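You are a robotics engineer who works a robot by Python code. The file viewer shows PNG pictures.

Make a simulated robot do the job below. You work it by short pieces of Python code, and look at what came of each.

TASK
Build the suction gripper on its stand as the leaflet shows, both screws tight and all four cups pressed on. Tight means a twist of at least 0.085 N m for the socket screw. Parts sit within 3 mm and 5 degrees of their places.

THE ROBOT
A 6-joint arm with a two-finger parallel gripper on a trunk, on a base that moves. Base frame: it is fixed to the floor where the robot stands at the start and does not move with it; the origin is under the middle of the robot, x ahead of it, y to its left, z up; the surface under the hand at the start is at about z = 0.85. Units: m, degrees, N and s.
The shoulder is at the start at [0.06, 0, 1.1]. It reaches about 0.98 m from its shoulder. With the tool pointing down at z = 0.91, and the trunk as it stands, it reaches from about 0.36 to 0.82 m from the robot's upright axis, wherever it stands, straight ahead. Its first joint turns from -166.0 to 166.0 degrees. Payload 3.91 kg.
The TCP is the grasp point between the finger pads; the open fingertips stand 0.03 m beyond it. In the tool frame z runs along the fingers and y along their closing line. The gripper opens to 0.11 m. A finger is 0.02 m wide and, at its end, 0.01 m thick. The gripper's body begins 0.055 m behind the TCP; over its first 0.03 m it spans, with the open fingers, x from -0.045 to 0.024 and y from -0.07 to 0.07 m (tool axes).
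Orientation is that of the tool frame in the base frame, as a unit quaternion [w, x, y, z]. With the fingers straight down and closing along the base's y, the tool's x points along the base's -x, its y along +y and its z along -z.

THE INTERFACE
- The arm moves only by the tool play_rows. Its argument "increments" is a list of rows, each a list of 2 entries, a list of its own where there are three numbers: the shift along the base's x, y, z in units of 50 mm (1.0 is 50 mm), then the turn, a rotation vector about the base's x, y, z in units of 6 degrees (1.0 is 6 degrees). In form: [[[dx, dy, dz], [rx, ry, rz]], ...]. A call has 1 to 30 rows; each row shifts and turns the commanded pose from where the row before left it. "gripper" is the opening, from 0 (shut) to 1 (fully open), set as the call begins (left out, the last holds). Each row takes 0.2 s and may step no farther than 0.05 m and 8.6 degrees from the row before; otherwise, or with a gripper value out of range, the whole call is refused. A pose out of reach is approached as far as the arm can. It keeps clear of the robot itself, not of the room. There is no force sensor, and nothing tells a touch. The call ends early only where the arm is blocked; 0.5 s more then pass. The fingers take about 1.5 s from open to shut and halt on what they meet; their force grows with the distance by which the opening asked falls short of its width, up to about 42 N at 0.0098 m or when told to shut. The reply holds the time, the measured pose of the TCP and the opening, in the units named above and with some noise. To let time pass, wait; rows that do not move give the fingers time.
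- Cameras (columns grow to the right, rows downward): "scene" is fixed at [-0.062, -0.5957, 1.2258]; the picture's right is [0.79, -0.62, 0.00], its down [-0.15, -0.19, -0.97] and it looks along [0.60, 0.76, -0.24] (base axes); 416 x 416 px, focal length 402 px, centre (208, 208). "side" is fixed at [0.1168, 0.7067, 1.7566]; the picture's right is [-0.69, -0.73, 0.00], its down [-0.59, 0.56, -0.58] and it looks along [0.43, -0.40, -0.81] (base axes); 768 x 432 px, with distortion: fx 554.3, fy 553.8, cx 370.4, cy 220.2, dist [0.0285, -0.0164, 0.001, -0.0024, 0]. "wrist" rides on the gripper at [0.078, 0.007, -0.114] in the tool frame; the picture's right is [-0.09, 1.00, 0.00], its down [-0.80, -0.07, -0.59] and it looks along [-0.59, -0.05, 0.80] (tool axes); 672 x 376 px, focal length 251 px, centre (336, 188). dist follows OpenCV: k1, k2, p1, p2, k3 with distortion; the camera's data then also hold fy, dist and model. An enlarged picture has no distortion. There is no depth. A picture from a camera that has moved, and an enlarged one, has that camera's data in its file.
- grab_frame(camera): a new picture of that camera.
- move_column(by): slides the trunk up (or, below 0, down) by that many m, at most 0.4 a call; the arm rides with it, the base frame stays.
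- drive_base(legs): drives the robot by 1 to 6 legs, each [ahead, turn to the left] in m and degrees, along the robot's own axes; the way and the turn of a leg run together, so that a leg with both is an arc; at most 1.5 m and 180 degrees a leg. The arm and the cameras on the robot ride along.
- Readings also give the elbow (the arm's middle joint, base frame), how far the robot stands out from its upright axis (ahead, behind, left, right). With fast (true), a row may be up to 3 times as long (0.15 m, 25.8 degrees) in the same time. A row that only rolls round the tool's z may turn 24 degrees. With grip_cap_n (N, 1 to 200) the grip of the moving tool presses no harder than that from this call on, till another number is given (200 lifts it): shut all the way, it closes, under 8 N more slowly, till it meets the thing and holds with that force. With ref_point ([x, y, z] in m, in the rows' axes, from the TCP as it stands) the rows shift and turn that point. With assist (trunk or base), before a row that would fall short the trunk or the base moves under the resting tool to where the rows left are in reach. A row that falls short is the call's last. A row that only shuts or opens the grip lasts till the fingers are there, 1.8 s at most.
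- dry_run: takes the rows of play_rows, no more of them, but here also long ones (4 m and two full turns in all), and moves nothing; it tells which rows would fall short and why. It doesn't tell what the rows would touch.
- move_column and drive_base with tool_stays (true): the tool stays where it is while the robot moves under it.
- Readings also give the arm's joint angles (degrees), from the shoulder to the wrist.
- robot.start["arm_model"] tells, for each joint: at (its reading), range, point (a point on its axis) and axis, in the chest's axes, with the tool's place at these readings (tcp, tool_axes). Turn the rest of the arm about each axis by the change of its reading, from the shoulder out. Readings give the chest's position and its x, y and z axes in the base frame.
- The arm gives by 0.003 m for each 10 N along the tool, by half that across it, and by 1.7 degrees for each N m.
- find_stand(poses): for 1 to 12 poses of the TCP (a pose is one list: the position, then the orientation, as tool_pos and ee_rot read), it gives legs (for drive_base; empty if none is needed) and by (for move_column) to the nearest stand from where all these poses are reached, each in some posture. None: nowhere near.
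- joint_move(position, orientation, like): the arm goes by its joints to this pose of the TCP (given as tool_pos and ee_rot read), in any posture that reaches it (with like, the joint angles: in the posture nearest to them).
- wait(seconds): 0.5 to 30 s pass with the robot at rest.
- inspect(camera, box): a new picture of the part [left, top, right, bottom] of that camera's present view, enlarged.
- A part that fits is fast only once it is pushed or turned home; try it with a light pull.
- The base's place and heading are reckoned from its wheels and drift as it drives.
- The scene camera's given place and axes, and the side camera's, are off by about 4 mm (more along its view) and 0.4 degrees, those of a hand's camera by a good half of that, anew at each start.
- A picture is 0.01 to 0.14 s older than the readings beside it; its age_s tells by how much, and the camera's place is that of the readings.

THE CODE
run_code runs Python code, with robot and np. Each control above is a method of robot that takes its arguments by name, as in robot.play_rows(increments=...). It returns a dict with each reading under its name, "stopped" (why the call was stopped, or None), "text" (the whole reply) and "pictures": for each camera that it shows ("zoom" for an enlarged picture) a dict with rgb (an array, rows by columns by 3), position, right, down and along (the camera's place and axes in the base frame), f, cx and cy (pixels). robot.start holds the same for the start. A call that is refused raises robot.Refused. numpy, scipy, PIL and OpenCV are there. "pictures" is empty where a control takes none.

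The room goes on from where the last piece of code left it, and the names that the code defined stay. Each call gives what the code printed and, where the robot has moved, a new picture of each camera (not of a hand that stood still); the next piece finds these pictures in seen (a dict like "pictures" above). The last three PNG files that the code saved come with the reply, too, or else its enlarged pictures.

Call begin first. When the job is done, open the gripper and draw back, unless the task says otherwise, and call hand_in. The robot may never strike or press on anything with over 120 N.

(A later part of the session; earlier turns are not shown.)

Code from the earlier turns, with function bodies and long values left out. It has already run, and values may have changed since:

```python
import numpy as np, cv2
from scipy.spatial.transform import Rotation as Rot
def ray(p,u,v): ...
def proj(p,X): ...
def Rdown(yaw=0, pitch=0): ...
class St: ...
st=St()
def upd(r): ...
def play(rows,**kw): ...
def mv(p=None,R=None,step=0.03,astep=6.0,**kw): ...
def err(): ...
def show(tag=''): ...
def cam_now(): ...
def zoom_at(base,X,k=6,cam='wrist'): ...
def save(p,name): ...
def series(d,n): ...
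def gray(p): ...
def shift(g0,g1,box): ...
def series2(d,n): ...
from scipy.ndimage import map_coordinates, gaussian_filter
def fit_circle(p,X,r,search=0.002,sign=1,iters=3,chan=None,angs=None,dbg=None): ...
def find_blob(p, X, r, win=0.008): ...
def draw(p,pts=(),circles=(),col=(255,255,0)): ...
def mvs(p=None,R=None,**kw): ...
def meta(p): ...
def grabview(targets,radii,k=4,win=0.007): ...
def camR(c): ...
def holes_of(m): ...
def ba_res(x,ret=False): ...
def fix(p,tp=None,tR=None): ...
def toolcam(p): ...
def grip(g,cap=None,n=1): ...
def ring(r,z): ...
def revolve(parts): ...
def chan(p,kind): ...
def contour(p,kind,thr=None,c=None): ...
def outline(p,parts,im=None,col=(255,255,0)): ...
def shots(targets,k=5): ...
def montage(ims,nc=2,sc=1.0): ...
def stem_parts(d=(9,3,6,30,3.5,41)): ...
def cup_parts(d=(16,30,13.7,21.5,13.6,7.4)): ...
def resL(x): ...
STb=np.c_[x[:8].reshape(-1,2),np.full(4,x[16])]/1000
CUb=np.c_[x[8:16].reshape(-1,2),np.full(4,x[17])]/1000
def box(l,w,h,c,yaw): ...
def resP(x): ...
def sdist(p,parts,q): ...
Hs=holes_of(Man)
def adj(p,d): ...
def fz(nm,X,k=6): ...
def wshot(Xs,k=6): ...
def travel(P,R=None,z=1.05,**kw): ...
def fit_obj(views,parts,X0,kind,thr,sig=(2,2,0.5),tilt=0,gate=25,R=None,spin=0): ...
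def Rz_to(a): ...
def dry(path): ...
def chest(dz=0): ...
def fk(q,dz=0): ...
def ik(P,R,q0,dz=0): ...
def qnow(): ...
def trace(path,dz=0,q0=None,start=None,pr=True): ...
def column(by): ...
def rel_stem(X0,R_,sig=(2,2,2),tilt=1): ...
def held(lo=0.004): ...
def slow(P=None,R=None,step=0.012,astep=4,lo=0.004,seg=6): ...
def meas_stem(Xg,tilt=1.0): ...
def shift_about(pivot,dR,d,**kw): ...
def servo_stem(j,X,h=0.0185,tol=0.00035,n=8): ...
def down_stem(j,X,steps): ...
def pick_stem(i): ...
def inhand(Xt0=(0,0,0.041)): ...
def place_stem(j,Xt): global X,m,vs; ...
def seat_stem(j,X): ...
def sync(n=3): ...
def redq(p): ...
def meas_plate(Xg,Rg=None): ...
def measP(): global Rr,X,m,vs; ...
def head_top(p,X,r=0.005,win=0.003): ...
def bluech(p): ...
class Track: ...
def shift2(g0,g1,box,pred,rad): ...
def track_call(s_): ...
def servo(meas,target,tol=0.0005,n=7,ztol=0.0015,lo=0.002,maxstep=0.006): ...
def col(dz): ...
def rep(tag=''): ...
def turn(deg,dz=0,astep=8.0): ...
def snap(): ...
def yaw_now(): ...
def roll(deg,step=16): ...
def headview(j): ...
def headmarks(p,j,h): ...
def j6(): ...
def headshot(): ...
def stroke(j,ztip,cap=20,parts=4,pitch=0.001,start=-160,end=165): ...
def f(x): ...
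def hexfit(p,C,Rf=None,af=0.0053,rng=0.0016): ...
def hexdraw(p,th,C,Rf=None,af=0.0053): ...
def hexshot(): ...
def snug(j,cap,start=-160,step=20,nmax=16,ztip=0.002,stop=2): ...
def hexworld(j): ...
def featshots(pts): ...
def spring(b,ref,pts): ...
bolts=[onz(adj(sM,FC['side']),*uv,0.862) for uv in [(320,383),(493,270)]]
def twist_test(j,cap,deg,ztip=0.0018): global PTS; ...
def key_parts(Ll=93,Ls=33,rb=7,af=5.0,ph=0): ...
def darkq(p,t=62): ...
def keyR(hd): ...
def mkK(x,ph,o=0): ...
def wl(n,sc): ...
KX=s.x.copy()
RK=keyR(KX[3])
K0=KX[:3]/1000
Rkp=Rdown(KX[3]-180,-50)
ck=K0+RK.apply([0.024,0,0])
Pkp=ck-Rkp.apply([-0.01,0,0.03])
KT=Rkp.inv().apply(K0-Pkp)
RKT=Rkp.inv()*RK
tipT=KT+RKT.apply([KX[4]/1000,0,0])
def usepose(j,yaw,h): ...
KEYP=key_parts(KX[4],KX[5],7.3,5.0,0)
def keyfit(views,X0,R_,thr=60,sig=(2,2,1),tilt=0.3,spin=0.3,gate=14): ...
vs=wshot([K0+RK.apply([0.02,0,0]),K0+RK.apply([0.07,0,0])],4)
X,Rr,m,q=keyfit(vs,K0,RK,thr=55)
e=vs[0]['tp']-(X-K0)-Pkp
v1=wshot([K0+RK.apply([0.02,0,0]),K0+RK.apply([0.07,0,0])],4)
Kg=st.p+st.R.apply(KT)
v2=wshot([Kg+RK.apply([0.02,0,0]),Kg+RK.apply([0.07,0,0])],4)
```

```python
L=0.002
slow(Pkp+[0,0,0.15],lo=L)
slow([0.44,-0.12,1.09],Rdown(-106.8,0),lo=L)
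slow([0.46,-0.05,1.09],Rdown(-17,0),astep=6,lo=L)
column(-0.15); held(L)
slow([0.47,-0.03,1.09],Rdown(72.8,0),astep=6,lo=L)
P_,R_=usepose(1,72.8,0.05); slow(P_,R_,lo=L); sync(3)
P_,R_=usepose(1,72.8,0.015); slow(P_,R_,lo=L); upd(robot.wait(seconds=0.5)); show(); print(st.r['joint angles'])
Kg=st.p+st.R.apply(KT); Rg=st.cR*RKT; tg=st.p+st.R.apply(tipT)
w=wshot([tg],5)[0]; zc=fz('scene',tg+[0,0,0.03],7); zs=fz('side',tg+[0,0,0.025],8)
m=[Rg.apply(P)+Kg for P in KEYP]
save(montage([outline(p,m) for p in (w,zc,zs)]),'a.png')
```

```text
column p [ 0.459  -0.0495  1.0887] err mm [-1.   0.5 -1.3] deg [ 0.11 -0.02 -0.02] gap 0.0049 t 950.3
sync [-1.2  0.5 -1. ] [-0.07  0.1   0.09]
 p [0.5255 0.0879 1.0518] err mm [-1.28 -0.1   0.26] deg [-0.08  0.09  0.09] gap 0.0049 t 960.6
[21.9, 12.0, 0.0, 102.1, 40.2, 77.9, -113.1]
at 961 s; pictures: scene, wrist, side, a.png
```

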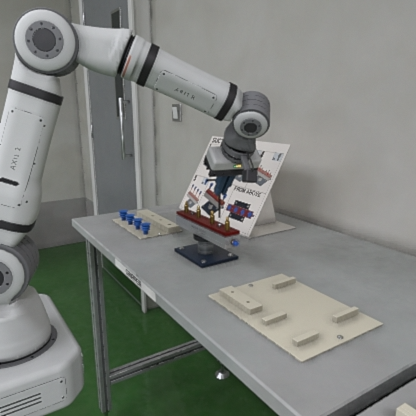

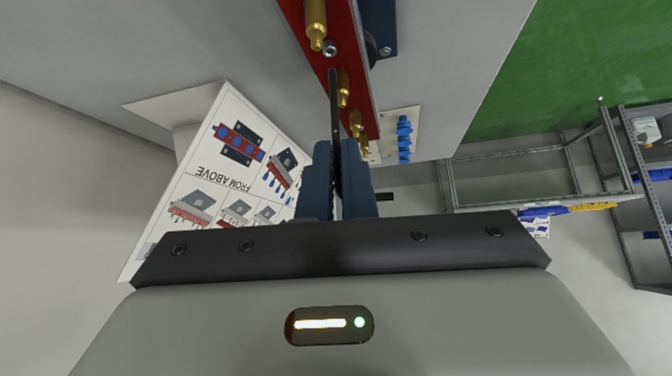

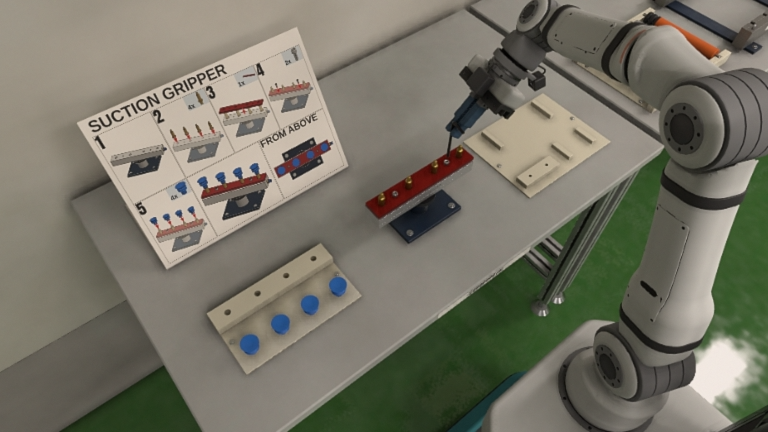

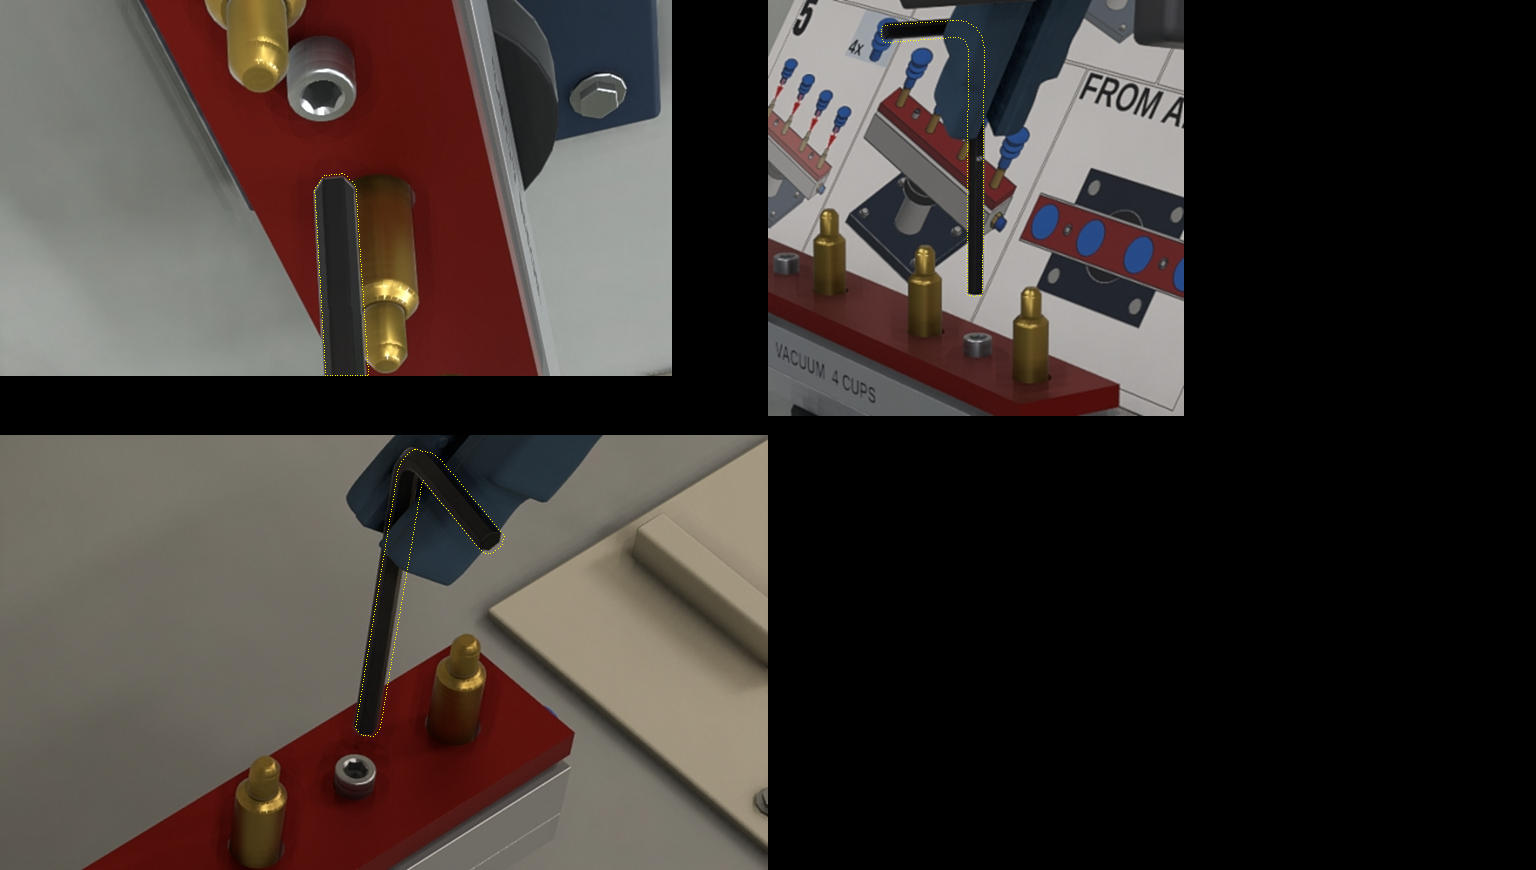

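```python
def edge_pts(p,parts,s_=8,inside=60,gmin=4):
    g=gaussian_filter(p['rgb'].astype(np.float32).max(2),0.8); H,W=g.shape; P_=[];N_=[]
    for P in parts:
        uv=proj(p,P); h=uv[cv2.convexHull(uv.astype(np.float32),returnPoints=False)[:,0]]; c=h.mean(0)
        for a,b in zip(h,np.roll(h,-1,0)):
            l=np.linalg.norm(b-a)
            if l<2: continue
            n=np.array([b[1]-a[1],a[0]-b[0]])/l; n*=np.sign(n@(a-c))
            k=int(max(2,min(l/2,60) if l>60 else l))
            for t in (np.arange(k)+0.5)/k: P_.append(a+(b-a)*t); N_.append(n)
    P_=np.array(P_);N_=np.array(N_); ok=(sdist(p,parts,P_)>-0.3)&(P_[:,0]>s_)&(P_[:,1]>s_)&(P_[:,0]<W-s_)&(P_[:,1]<H-s_); P_=P_[ok];N_=N_[ok]
    t=np.arange(-s_,s_+.01,0.25); Q=P_[:,None]+N_[:,None]*t[None,:,None]
    I=map_coordinates(g,[Q[...,1]-.5,Q[...,0]-.5],order=1); G=np.gradient(I,0.25,axis=1)
    Iin=map_coordinates(g,[Q[...,1]-.5-N_[:,1:]*2.5,Q[...,0]-.5-N_[:,:1]*2.5],order=1)
    G=np.where(Iin<inside,G,0); k=G.argmax(1); r_=np.arange(len(k))
    return Q[r_,k][G[r_,k]>gmin]
TIPP=[KEYP[0]-[KX[4]/1000,0,0]]; TIPP[0][:,0]=np.maximum(TIPP[0][:,0],-0.05)
def meas_tip(tg=None):
    global vs,m,Rk
    tg=st.p+st.R.apply(tipT) if tg is None else tg; Rk=st.cR*RKT
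    vs=[fz('scene',tg+[0,0,0.015],12),fz('side',tg+[0,0,0.012],12)]
    X=tg
    for s_ in (12,5,3):
        mm=[Rk.apply(P)+X for P in TIPP]
        X,Rk,m,q=fit_obj(vs,TIPP,X,lambda p:edge_pts(p,mm,s_),0,sig=(3,3,3),tilt=0.7,spin=0.001,R=Rk*Rot.identity(),gate=30)
    return X
def head_centre(j):
    zs=fz('side',Hs[j]+[0,0,0.017],16); zc=fz('scene',Hs[j]+[0,0,0.017],16)
    th,C,sc=hexfit(zs,Hs[j]+[0,0,0.0163]); return th,C,sc,zs,zc
for j in (1,4):
    th,C,sc,zs,zc=head_centre(j); print(j,th,(C-Hs[j])*1000,sc)
    save(montage([draw(p,circles=[(Hs[j]+[0,0,0.017],0.005)]) for p in (zc,zs)]),'b.png' if j==1 else 'c.png')
X=meas_tip(); print((X-Hs[1])*1000,Rk.apply([1,0,0]))
save(montage([outline(p,m) for p in vs]),'a.png')
```

```text
1 12.45635701870423 [ 0.0498  0.0816 16.3   ] 0.8780285351853226
4 2.224099196781854 [ 0.1637  0.0354 16.3   ] 0.8853910445853773
[-0.7856  0.3591 32.878 ] [-0.0043  0.0013 -1.    ]
at 961 s; pictures: b.png, c.png, a.png
```

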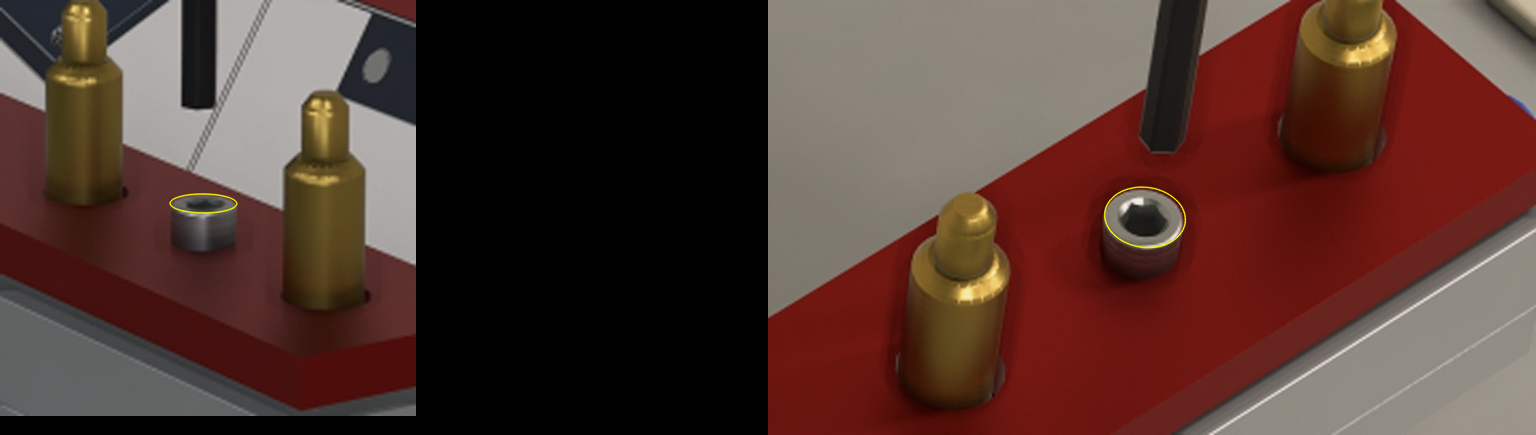

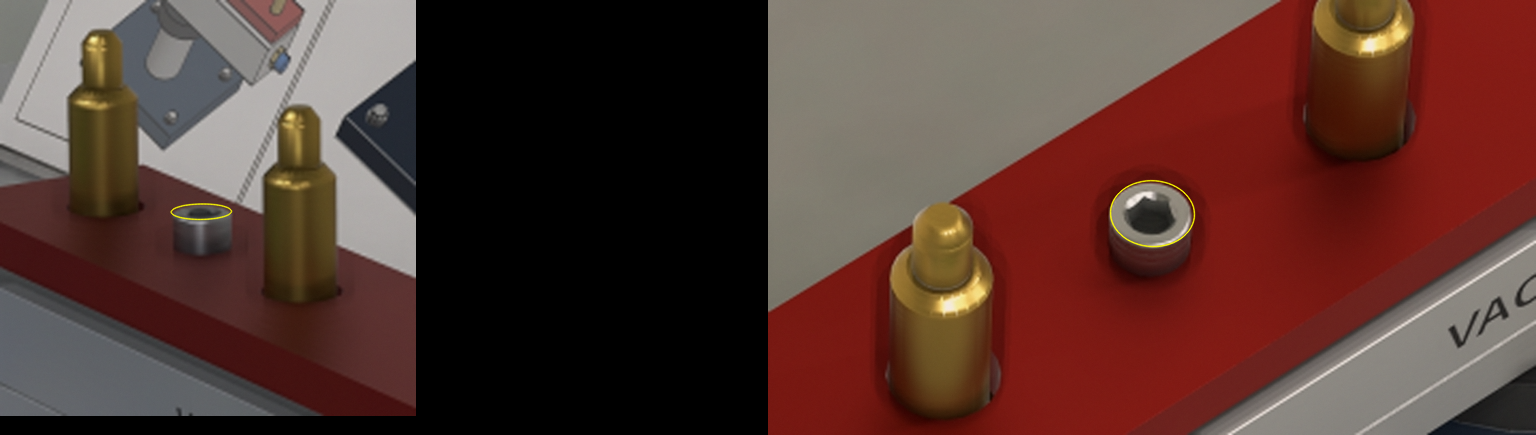

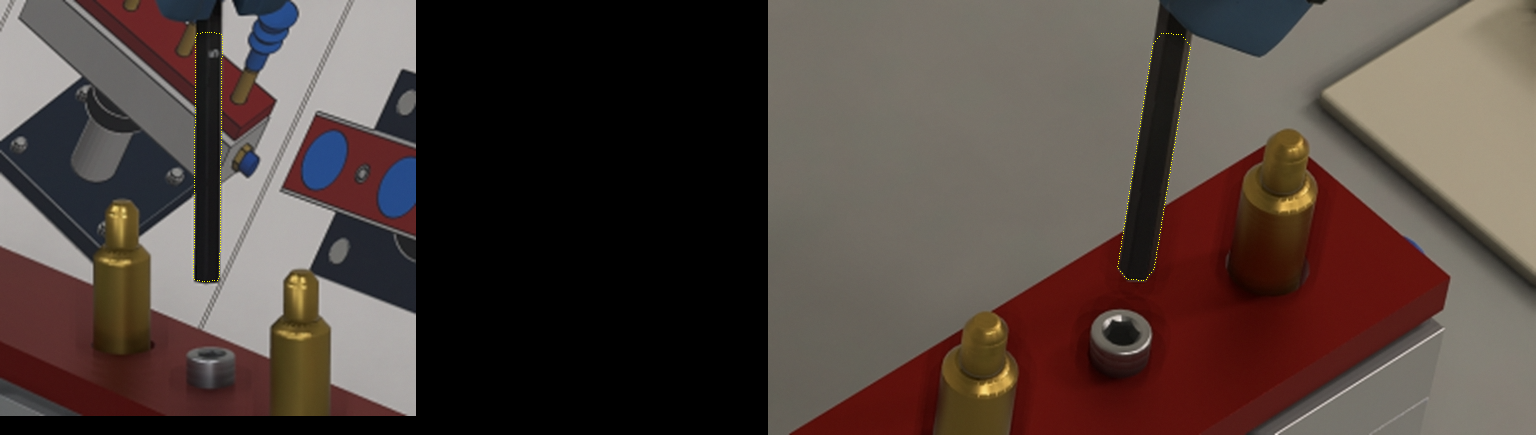

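```python
j=1; SK={1:Hs[1]+[0.0001,0.00005,0.017],4:Hs[4]+[0.00025,0.0,0.017]}
tipT_corr=st.R.inv().apply(X-st.p)
mv(st.cp+(SK[j]+[0,0,0.003]-X),step=0.004)
P=servo(meas_tip,SK[j]+[0,0,0.0015],tol=0.0003,n=14,ztol=0.0008)
def krep(tag=''):
    upd(robot.wait(seconds=0.5)); P=meas_tip(); print(tag,'tip-socket',((P-SK[j])*1000).round(2),'true-aim',((P-st.cp-st.off)*1000).round(2),'lean',np.degrees(Rk.apply([1,0,0])[:2]).round(2),'gap',st.gap); return P
ims=[wshot([SK[j]],6)[0]['rgb']]
col(-0.003); P=krep('col')
ims.append(wshot([SK[j]],6)[0]['rgb'])
save(montage(ims+[outline(p,m) for p in vs]),'a.png')
```

```text
err mm [ 0.76 -0.75  1.14]
  err mm [0.3  0.41 0.27]
  err mm [-0.16  1.02  0.8 ]
  err mm [-0.44  0.13  0.39]
  err mm [-0.02  0.13  0.24]
col tip-socket [ 0.08  0.13 -0.75] true-aim [0.09 0.11 0.7 ] lean [-0.41  0.13] gap 0.0049
at 970 s; pictures: scene, wrist, side, a.png
```

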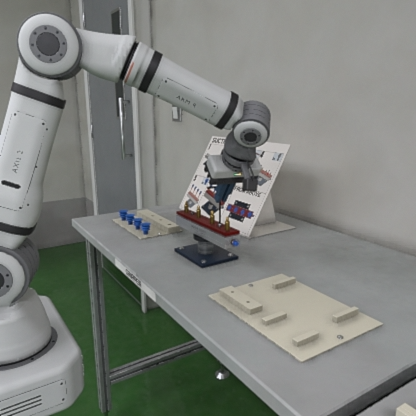

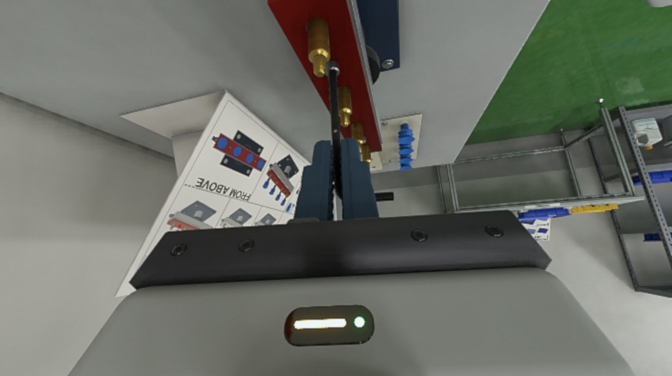

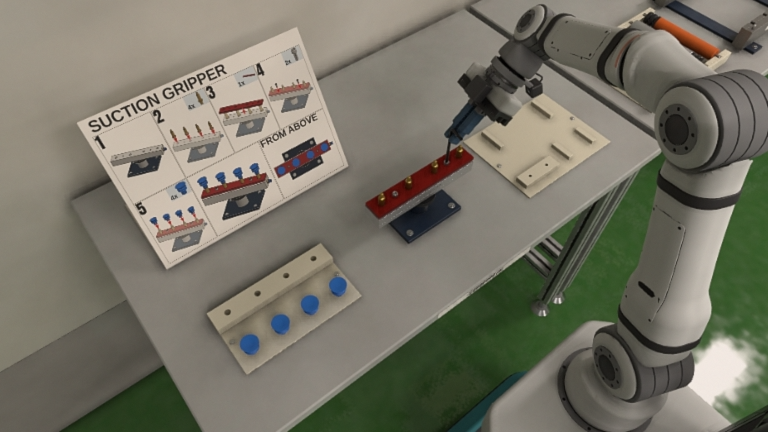

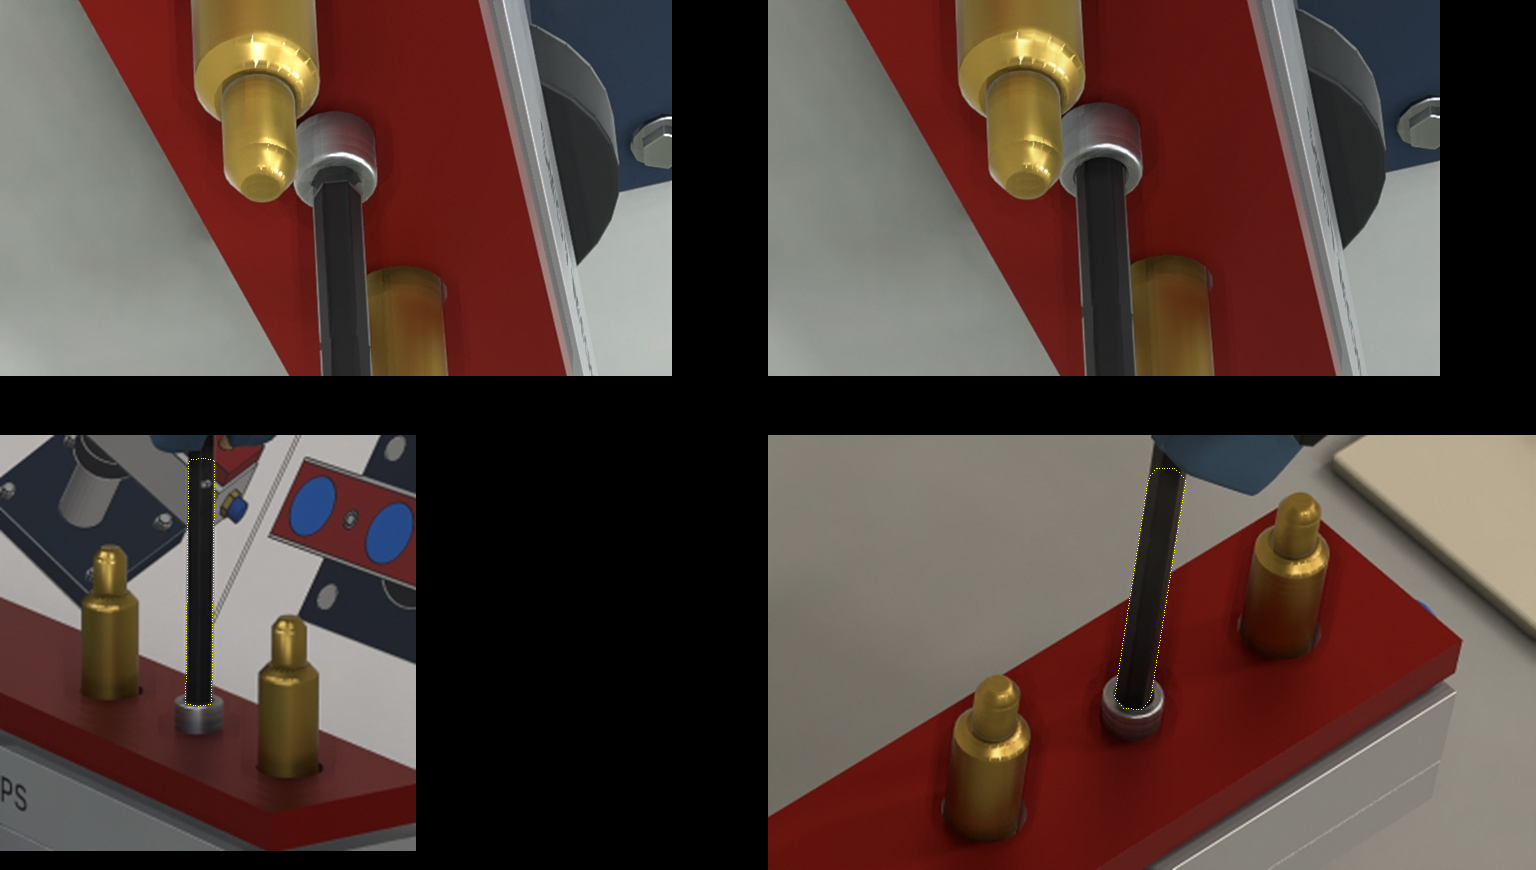

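```python
def tipview(): return toolcam(zoom_at(st.tb,tipT,6))
def depth_since(v0,v1):
    c=proj(v0,tipT).round().astype(int)
    sh,mx=shift2(gray(v0),gray(v1),(c[0]-45,c[1]-85,c[0]+45,c[1]-35),(0,-10),40)
    axis=RKT.apply([1,0,0]); per=proj(v0,tipT-axis*0.001)-proj(v0,tipT)
    return float(sh@per/(per@per)),round(float(mx),2)
v0=tipview(); ims=[v0['rgb'][40:300,220:460]]
for k_ in range(4):
    col(-0.001); v1=tipview(); d,mx=depth_since(v0,v1); print(k_+1,'mm commanded; went',round(d,2),mx,err()[0].round(1)); ims.append(v1['rgb'][40:300,220:460])
    if k_+1-d>1.0: break
save(montage(ims,5,1.2),'a.png')
```

```text
1 mm commanded; went 0.97 0.99 [-0.9  0.2 -0.1]
2 mm commanded; went 1.95 0.98 [0.7 0.3 1.6]
3 mm commanded; went 2.13 0.97 [0.6 0.2 2.5]
4 mm commanded; went 2.39 0.96 [ 0.3 -0.1  3.4]
at 974 s; pictures: scene, wrist, side, a.png
```

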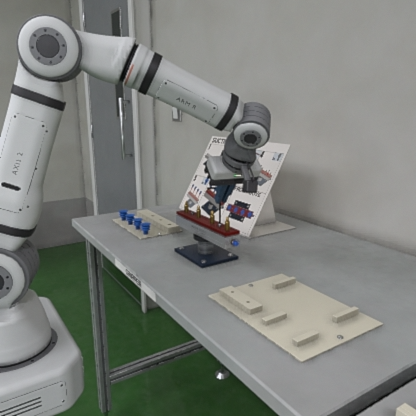

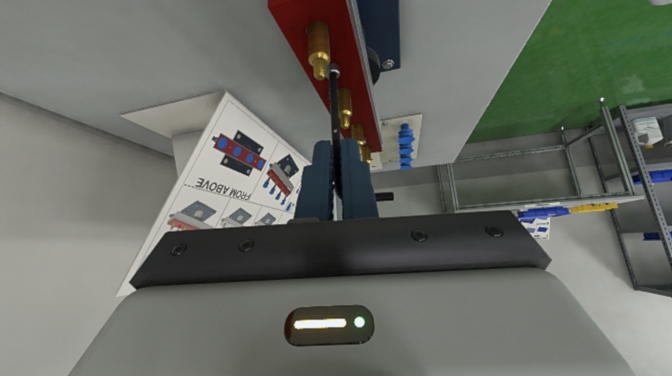

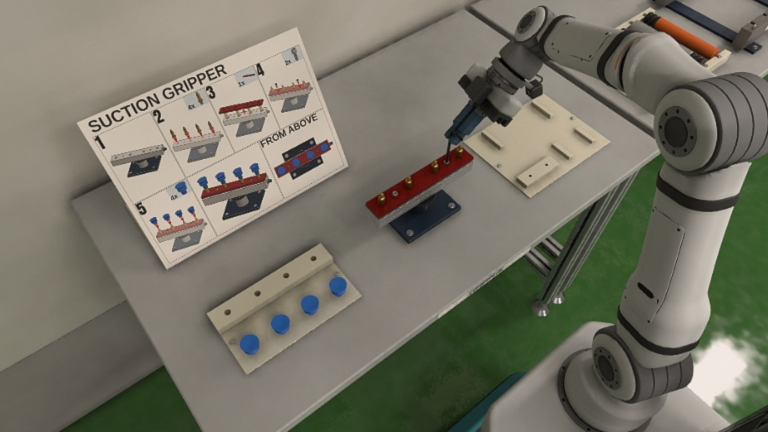

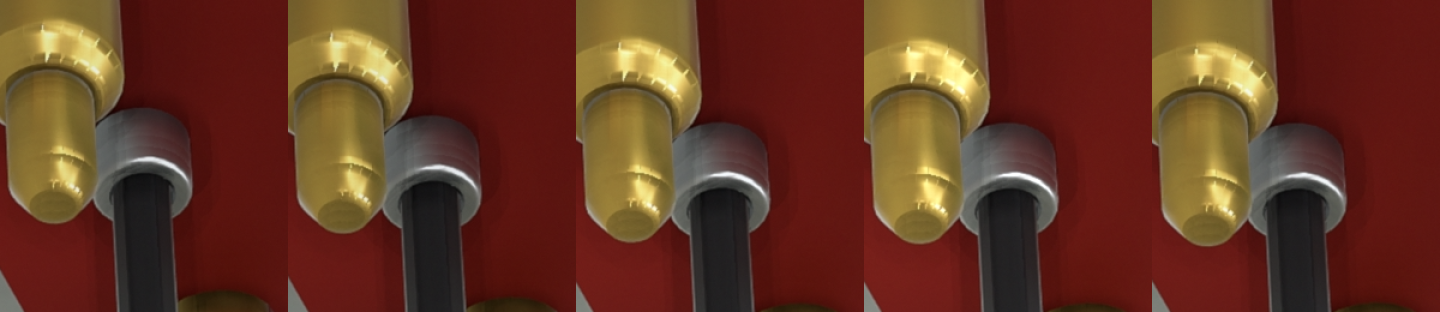

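```python
# upright key model: tip at the origin, long arm along +z, short arm along +x
Ru=Rot.from_matrix(np.array([[0,0,-1],[0,-1,0],[-1,0,0]],float))
KUP=[Ru.apply(P-[KX[4]/1000,0,0]) for P in KEYP]
def key_heading(h0,tip):
    vs=[fz('scene',tip+[0,0,0.06],7),fz('side',tip+[0,0,0.07],8)]
    # coarse search on the short arm's darkness
    best=[]
    for h in np.arange(h0-20,h0+20.1,1.0):
        pts=tip+Rot.from_euler('z',h,degrees=True).apply(np.c_[np.linspace(0.012,0.031,12),np.zeros(12),np.full(12,KX[4]/1000)])
        c=0
        for p in vs:
            uv=proj(p,pts); c+=map_coordinates(gaussian_filter(p['rgb'].max(2).astype(np.float32),2),[uv[:,1]-.5,uv[:,0]-.5],order=1,mode='nearest').mean()
        best.append((c,h))
    h=min(best)[1]; X=tip; Rk=Rot.from_euler('z',h,degrees=True)
    for s_ in (8,4,3):
        mm=[Rk.apply(P)+X for P in KUP]
        X,Rk,m,q=fit_obj(vs,KUP,X,lambda p:edge_pts(p,mm,s_,inside=50,gmin=2.5),0,sig=(0.5,0.5,1),tilt=1,spin=10,R=Rk,gate=30)
    xa=Rk.apply([1,0,0]); return np.degrees(np.arctan2(xa[1],xa[0])),X,Rk.apply([0,0,1]),[outline(p,m) for p in vs]
def handyaw(): 
    ya=st.cR.apply([0,1,0]); return np.degrees(np.arctan2(ya[1],ya[0]))
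grip(0,cap=200,n=2); upd(robot.wait(seconds=0.5))
tipw=SK[j]-[0,0,0.0034]
kh,X,ax,im=key_heading(handyaw(),tipw); print('hand',round(handyaw(),1),'key',round(kh,1),((X-SK[j])*1000).round(2),np.degrees(ax[:2]).round(2),st.gap)
piv=SK[j]-st.off+st.cR.apply(tipT)*0   # placeholder
piv=np.r_[(st.cp+st.off)[:2],0]; piv[:2]=SK[j][:2]-(st.off-st.cR.apply(tipT_corr))[:2]; print('pivot-socket',(piv-SK[j])[:2]*1000,'tip by aim',((st.cp+st.cR.apply(tipT_corr))-piv)[:2]*1000)
LOG=[]
def kturn(deg):
    global kh
    h0=handyaw(); shift_about(piv,Rot.from_euler('z',-deg,degrees=True),np.zeros(3),astep=1.7); upd(robot.wait(seconds=0.5)); held(L)
    kh,X,ax,im=key_heading(kh-deg*0.6,tipw); LOG.append((handyaw(),kh))
    print('hand',round(handyaw(),1),'key',round(kh,1),'tip',((X-SK[j])*1000).round(2),'lean',np.degrees(ax[:2]).round(2),'gap',st.gap,'err',err()[0].round(1),err()[1].round(2)); return im
for k_ in range(3): im=kturn(5)
save(montage(im+[tipview()['rgb'],zoom_at(st.tb,KT,4)['rgb']]),'a.png')
```

```text
hand 162.8 key 164.5 [ 0.01 -0.26 -3.26] [0.06 0.13] 0.0047
pivot-socket [0.7054 0.3579] tip by aim [-0.0037  0.0263]
hand 157.8 key 159.4 tip [-0.1  -0.26 -3.26] lean [-0.01  0.25] gap 0.0047 err [-0.4 -1.4  3.4] [ 0.17 -0.2   0.01]
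hand 152.8 key 157.0 tip [-0.12 -0.24 -3.29] lean [-0.01  0.14] gap 0.0044 err [-0.7  0.1  2.1] [ 0.28 -0.61  0.19]
hand 147.8 key 156.1 tip [-0.12 -0.19 -3.31] lean [0.36 0.25] gap 0.0043 err [-0.4 -1.4  1.7] [ 0.09 -0.3   0.06]
at 979 s; pictures: scene, wrist, side, a.png
```

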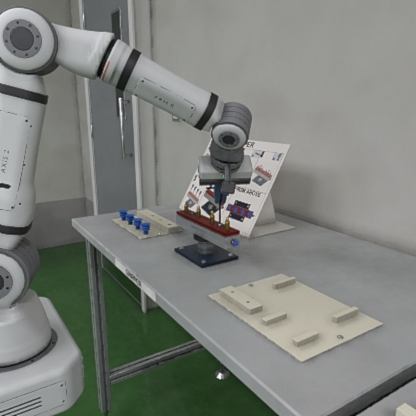

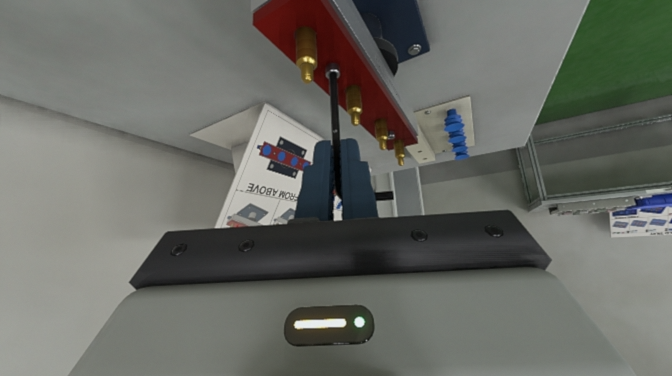

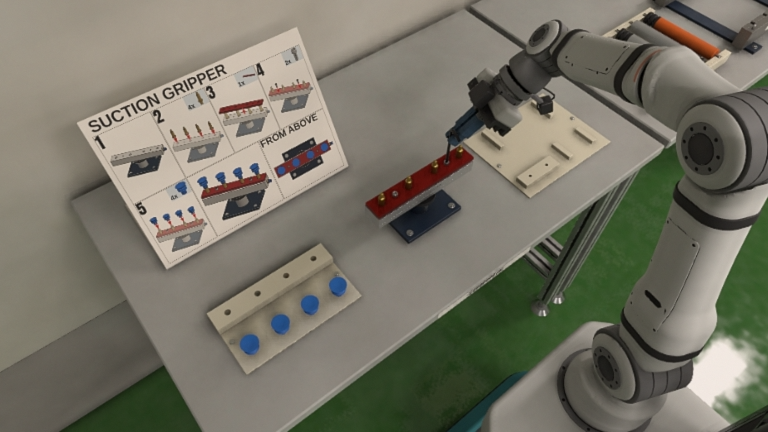

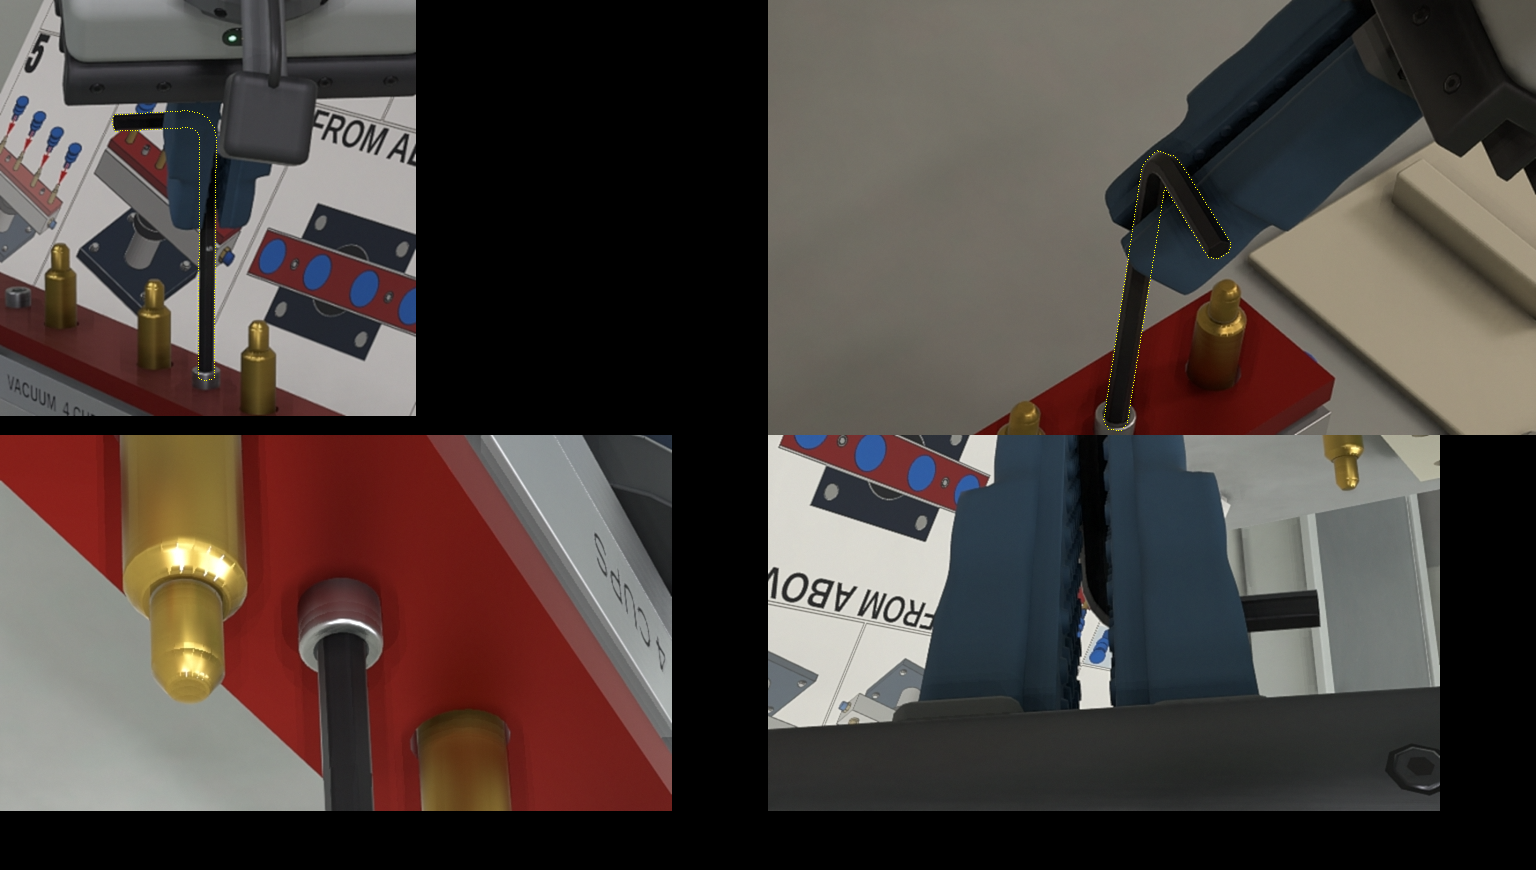

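```python
for k_ in range(5):
    im=kturn(5)
    if LOG[-2][1]-LOG[-1][1]>3: break
save(montage(im+[tipview()['rgb'],zoom_at(st.tb,KT,4)['rgb']]),'a.png')
```

```text
hand 142.8 key 156.6 tip [-0.12 -0.34 -3.25] lean [0.29 0.48] gap 0.0043 err [-1.3 -0.7  2. ] [ 0.16 -0.44  0.13]
hand 137.8 key 156.3 tip [-0.1  -0.25 -3.29] lean [0.26 0.23] gap 0.0046 err [-1.8 -2.   1.8] [ 0.37 -0.39 -0.04]
hand 132.8 key 157.6 tip [-0.07 -0.04 -3.78] lean [0.18 0.07] gap 0.004 err [-0.7 -0.3  1.9] [ 0.15 -0.43  0.14]
hand 127.8 key 154.9 tip [-0.05 -0.12 -3.44] lean [0.38 0.67] gap 0.0043 err [-0.1 -1.1  2.6] [ 0.07 -0.41 -0.08]
hand 122.8 key 151.4 tip [-0.05 -0.08 -3.54] lean [0.62 0.48] gap 0.0043 err [-0.2 -1.7  2.4] [ 0.15 -0.45  0.09]
at 986 s; pictures: scene, wrist, side, a.png
```

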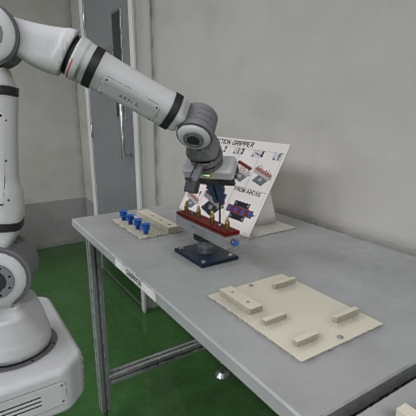

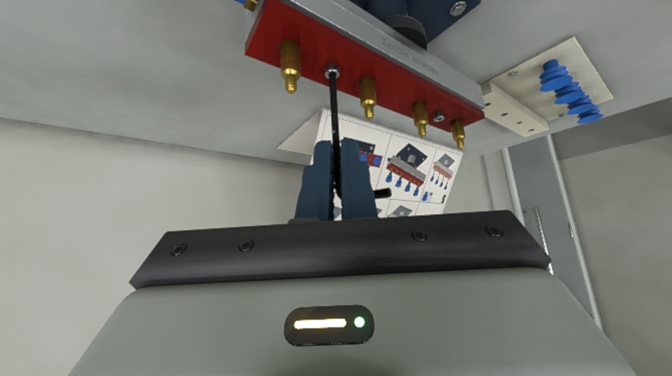

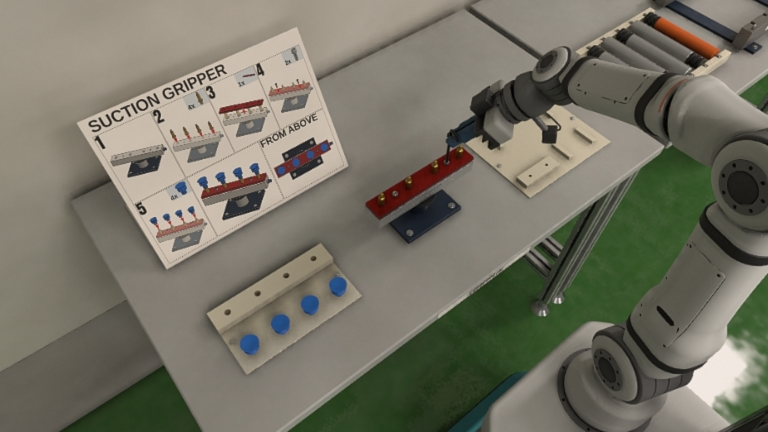

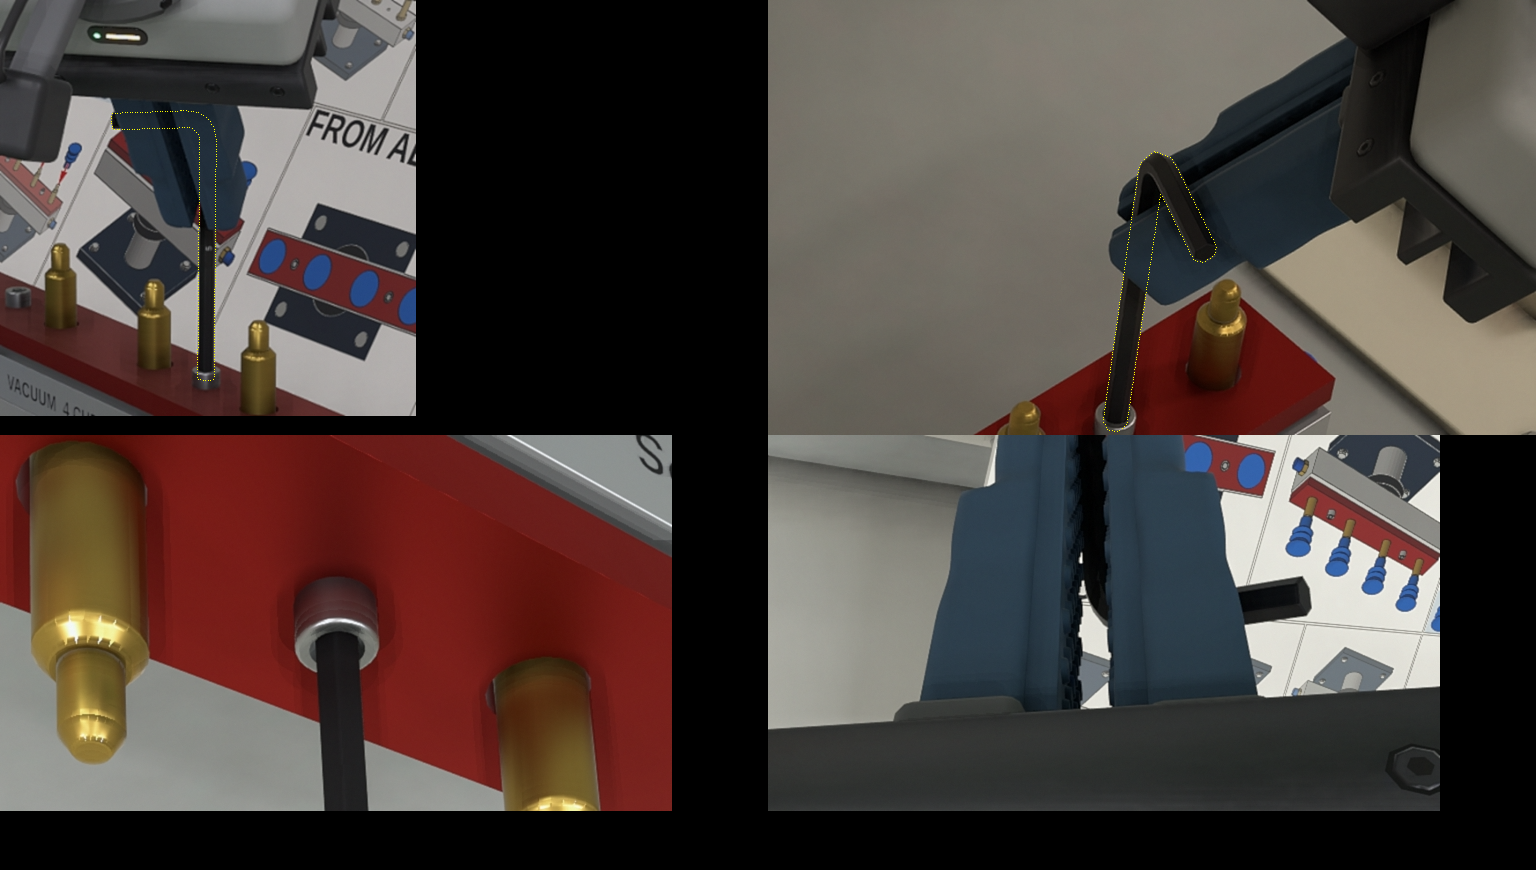

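```python
PTS=[Hs[0]+[0,0,0.035],Hs[2]+[0,0,0.035],Hs[3]+[0,0,0.035],Hs[5]+[0,0,0.035],CUb[0]+[0,0,0.02],CUb[3]+[0,0,0.02],STb[0],STb[3],bolts[0],bolts[1],Hs[4]+[0,0,0.016],Hs[1]+[0,0,0.016]]
def leafpt(u,v,b):
    A=np.array([0.7211,0.1959,0.8552]); n=np.cross(np.array([0.8689,0.1788,1.1136])-A,[0.1065,0.994,0]); o,d=ray(b,u,v); return o+d*((A-o)@n)/(d@n)
def ease_test(extra=()):
    b0=fix(cam_now()); pts=[X for X in PTS+list(extra) if 15<proj(b0,X)[0]<657 and 12<proj(b0,X)[1]<200 and not(285<proj(b0,X)[0]<385 and proj(b0,X)[1]>50)]
    b,ref=featshots(pts); q0=qnow()
    grip(0,cap=3,n=3); upd(robot.wait(seconds=1.0))
    d,n,res=spring(b,ref,pts); g=st.gap
    print('   spring deg',d[3:].round(3),'mm',d[:3].round(2),'=> N m',round(-d[5]/1.7,3),'n',n,'res',res,'gap',g)
    grip(0,cap=200,n=2); upd(robot.wait(seconds=0.7))
    d2,n,res=spring(b,ref,pts); print('   gripped again',d2[3:].round(3),d2[:3].round(2),st.gap)
    return -d[5]/1.7
mv(st.cp+[0,0,0.0012])
im=kturn(5)
b0=fix(cam_now())
ease_test([leafpt(410,170,b0),leafpt(445,165,b0)])
kh,X,ax,im=key_heading(kh,tipw); print(kh,(X-SK[j])*1000)
save(montage(im+[tipview()['rgb'],zoom_at(st.tb,KT,4)['rgb']]),'a.png')
```

```text
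hand 117.8 key 148.9 tip [ 0.05 -0.27 -3.42] lean [0.58 0.6 ] gap 0.0043 err [-0.2 -1.7  2.1] [ 0.09 -0.43 -0.36]
   spring deg [-0.149 -0.147  0.131] mm [-0.14  0.05 -0.17] => N m -0.077 n 9 res 3.6 gap 0.0051
   gripped again [-0.064 -0.027  0.285] [ 0.28 -0.32 -0.14] 0.004
146.2590673812794 [-0.0185 -0.1112 -3.564 ]
at 991 s; pictures: scene, wrist, side, a.png
```

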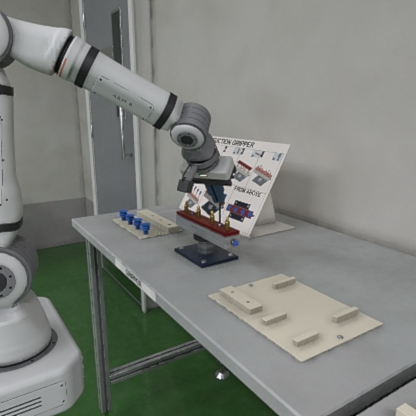

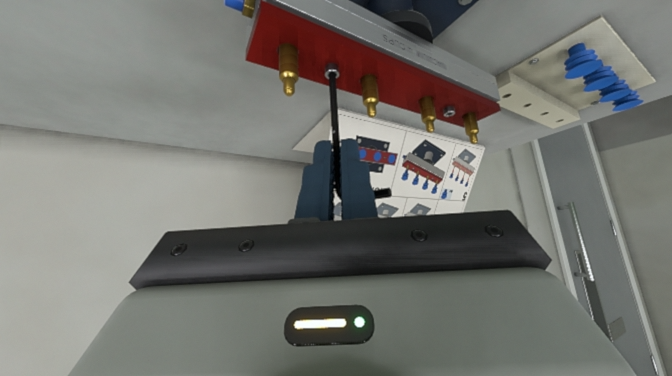

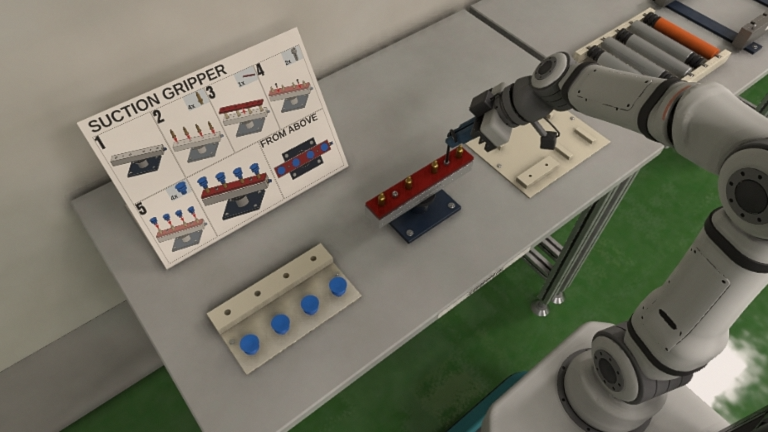

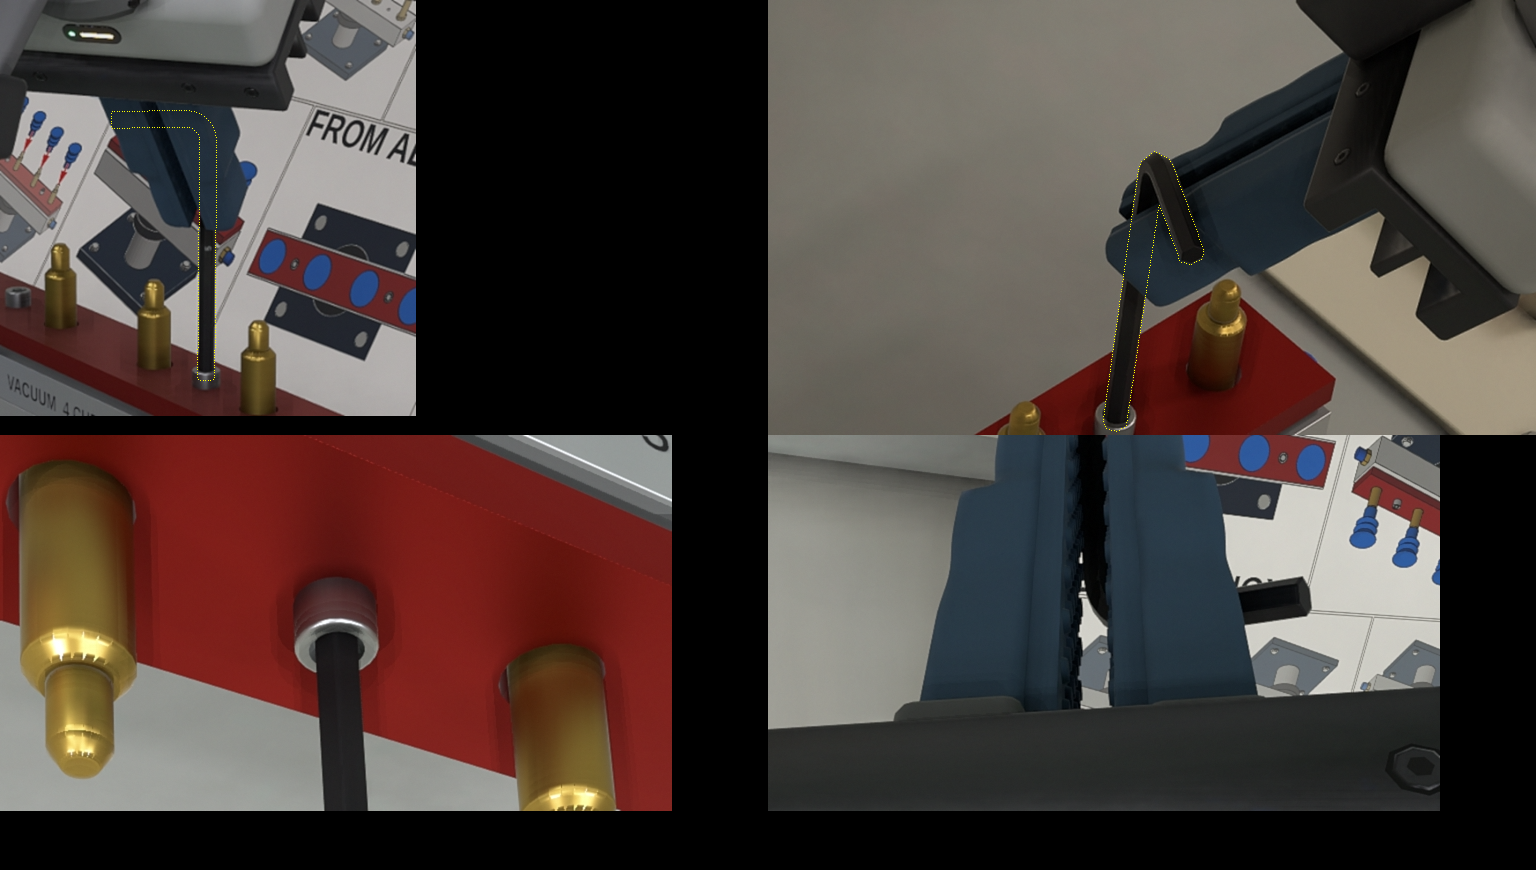

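```python
for k_ in range(5):
    im=kturn(4); rollh=LOG[-1][1]-LOG[-1][0]; print('     roll in hand',round(rollh,1),st.r['joint angles'])
    if rollh>37 or st.gap>0.0049: break
save(montage(im+[tipview()['rgb'],zoom_at(st.tb,KT,4)['rgb']]),'a.png')
```

```text
hand 113.8 key 142.7 tip [-0.02 -0.09 -3.75] lean [0.71 0.29] gap 0.004 err [-0.3 -0.8  0.7] [ 0.17 -0.39 -0.06]
     roll in hand 28.9 [16.9, -3.7, 0.0, 123.0, 46.4, 40.1, -77.1]
hand 109.8 key 138.8 tip [ 0.03 -0.09 -3.64] lean [0.67 0.29] gap 0.004 err [-0.5 -1.8  0.1] [ 0.02 -0.47 -0.1 ]
     roll in hand 29.0 [15.6, -4.7, 0.0, 124.0, 44.8, 36.7, -71.7]
hand 105.8 key 134.8 tip [-0.3  -0.08 -4.3 ] lean [ 1.   -0.03] gap 0.004 err [-1.  -1.2  1. ] [-0.01 -0.38 -0.17]
     roll in hand 29.0 [14.2, -5.8, 0.0, 125.0, 42.6, 33.4, -65.8]
hand 101.8 key 130.7 tip [-0.25 -0.1  -4.27] lean [ 0.88 -0.06] gap 0.004 err [-0.4 -0.7 -0.9] [-0.03 -0.33 -0.22]
     roll in hand 28.9 [12.6, -6.6, 0.0, 125.8, 39.5, 30.2, -59.0]
hand 97.8 key 126.8 tip [ 0.14 -0.34 -3.11] lean [0.25 0.49] gap 0.004 err [-0.5 -1.2  0.2] [ 0.11 -0.31 -0.33]
     roll in hand 29.0 [11.1, -7.2, 0.0, 126.4, 34.9, 27.4, -50.5]
at 998 s; pictures: scene, wrist, side, a.png
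```

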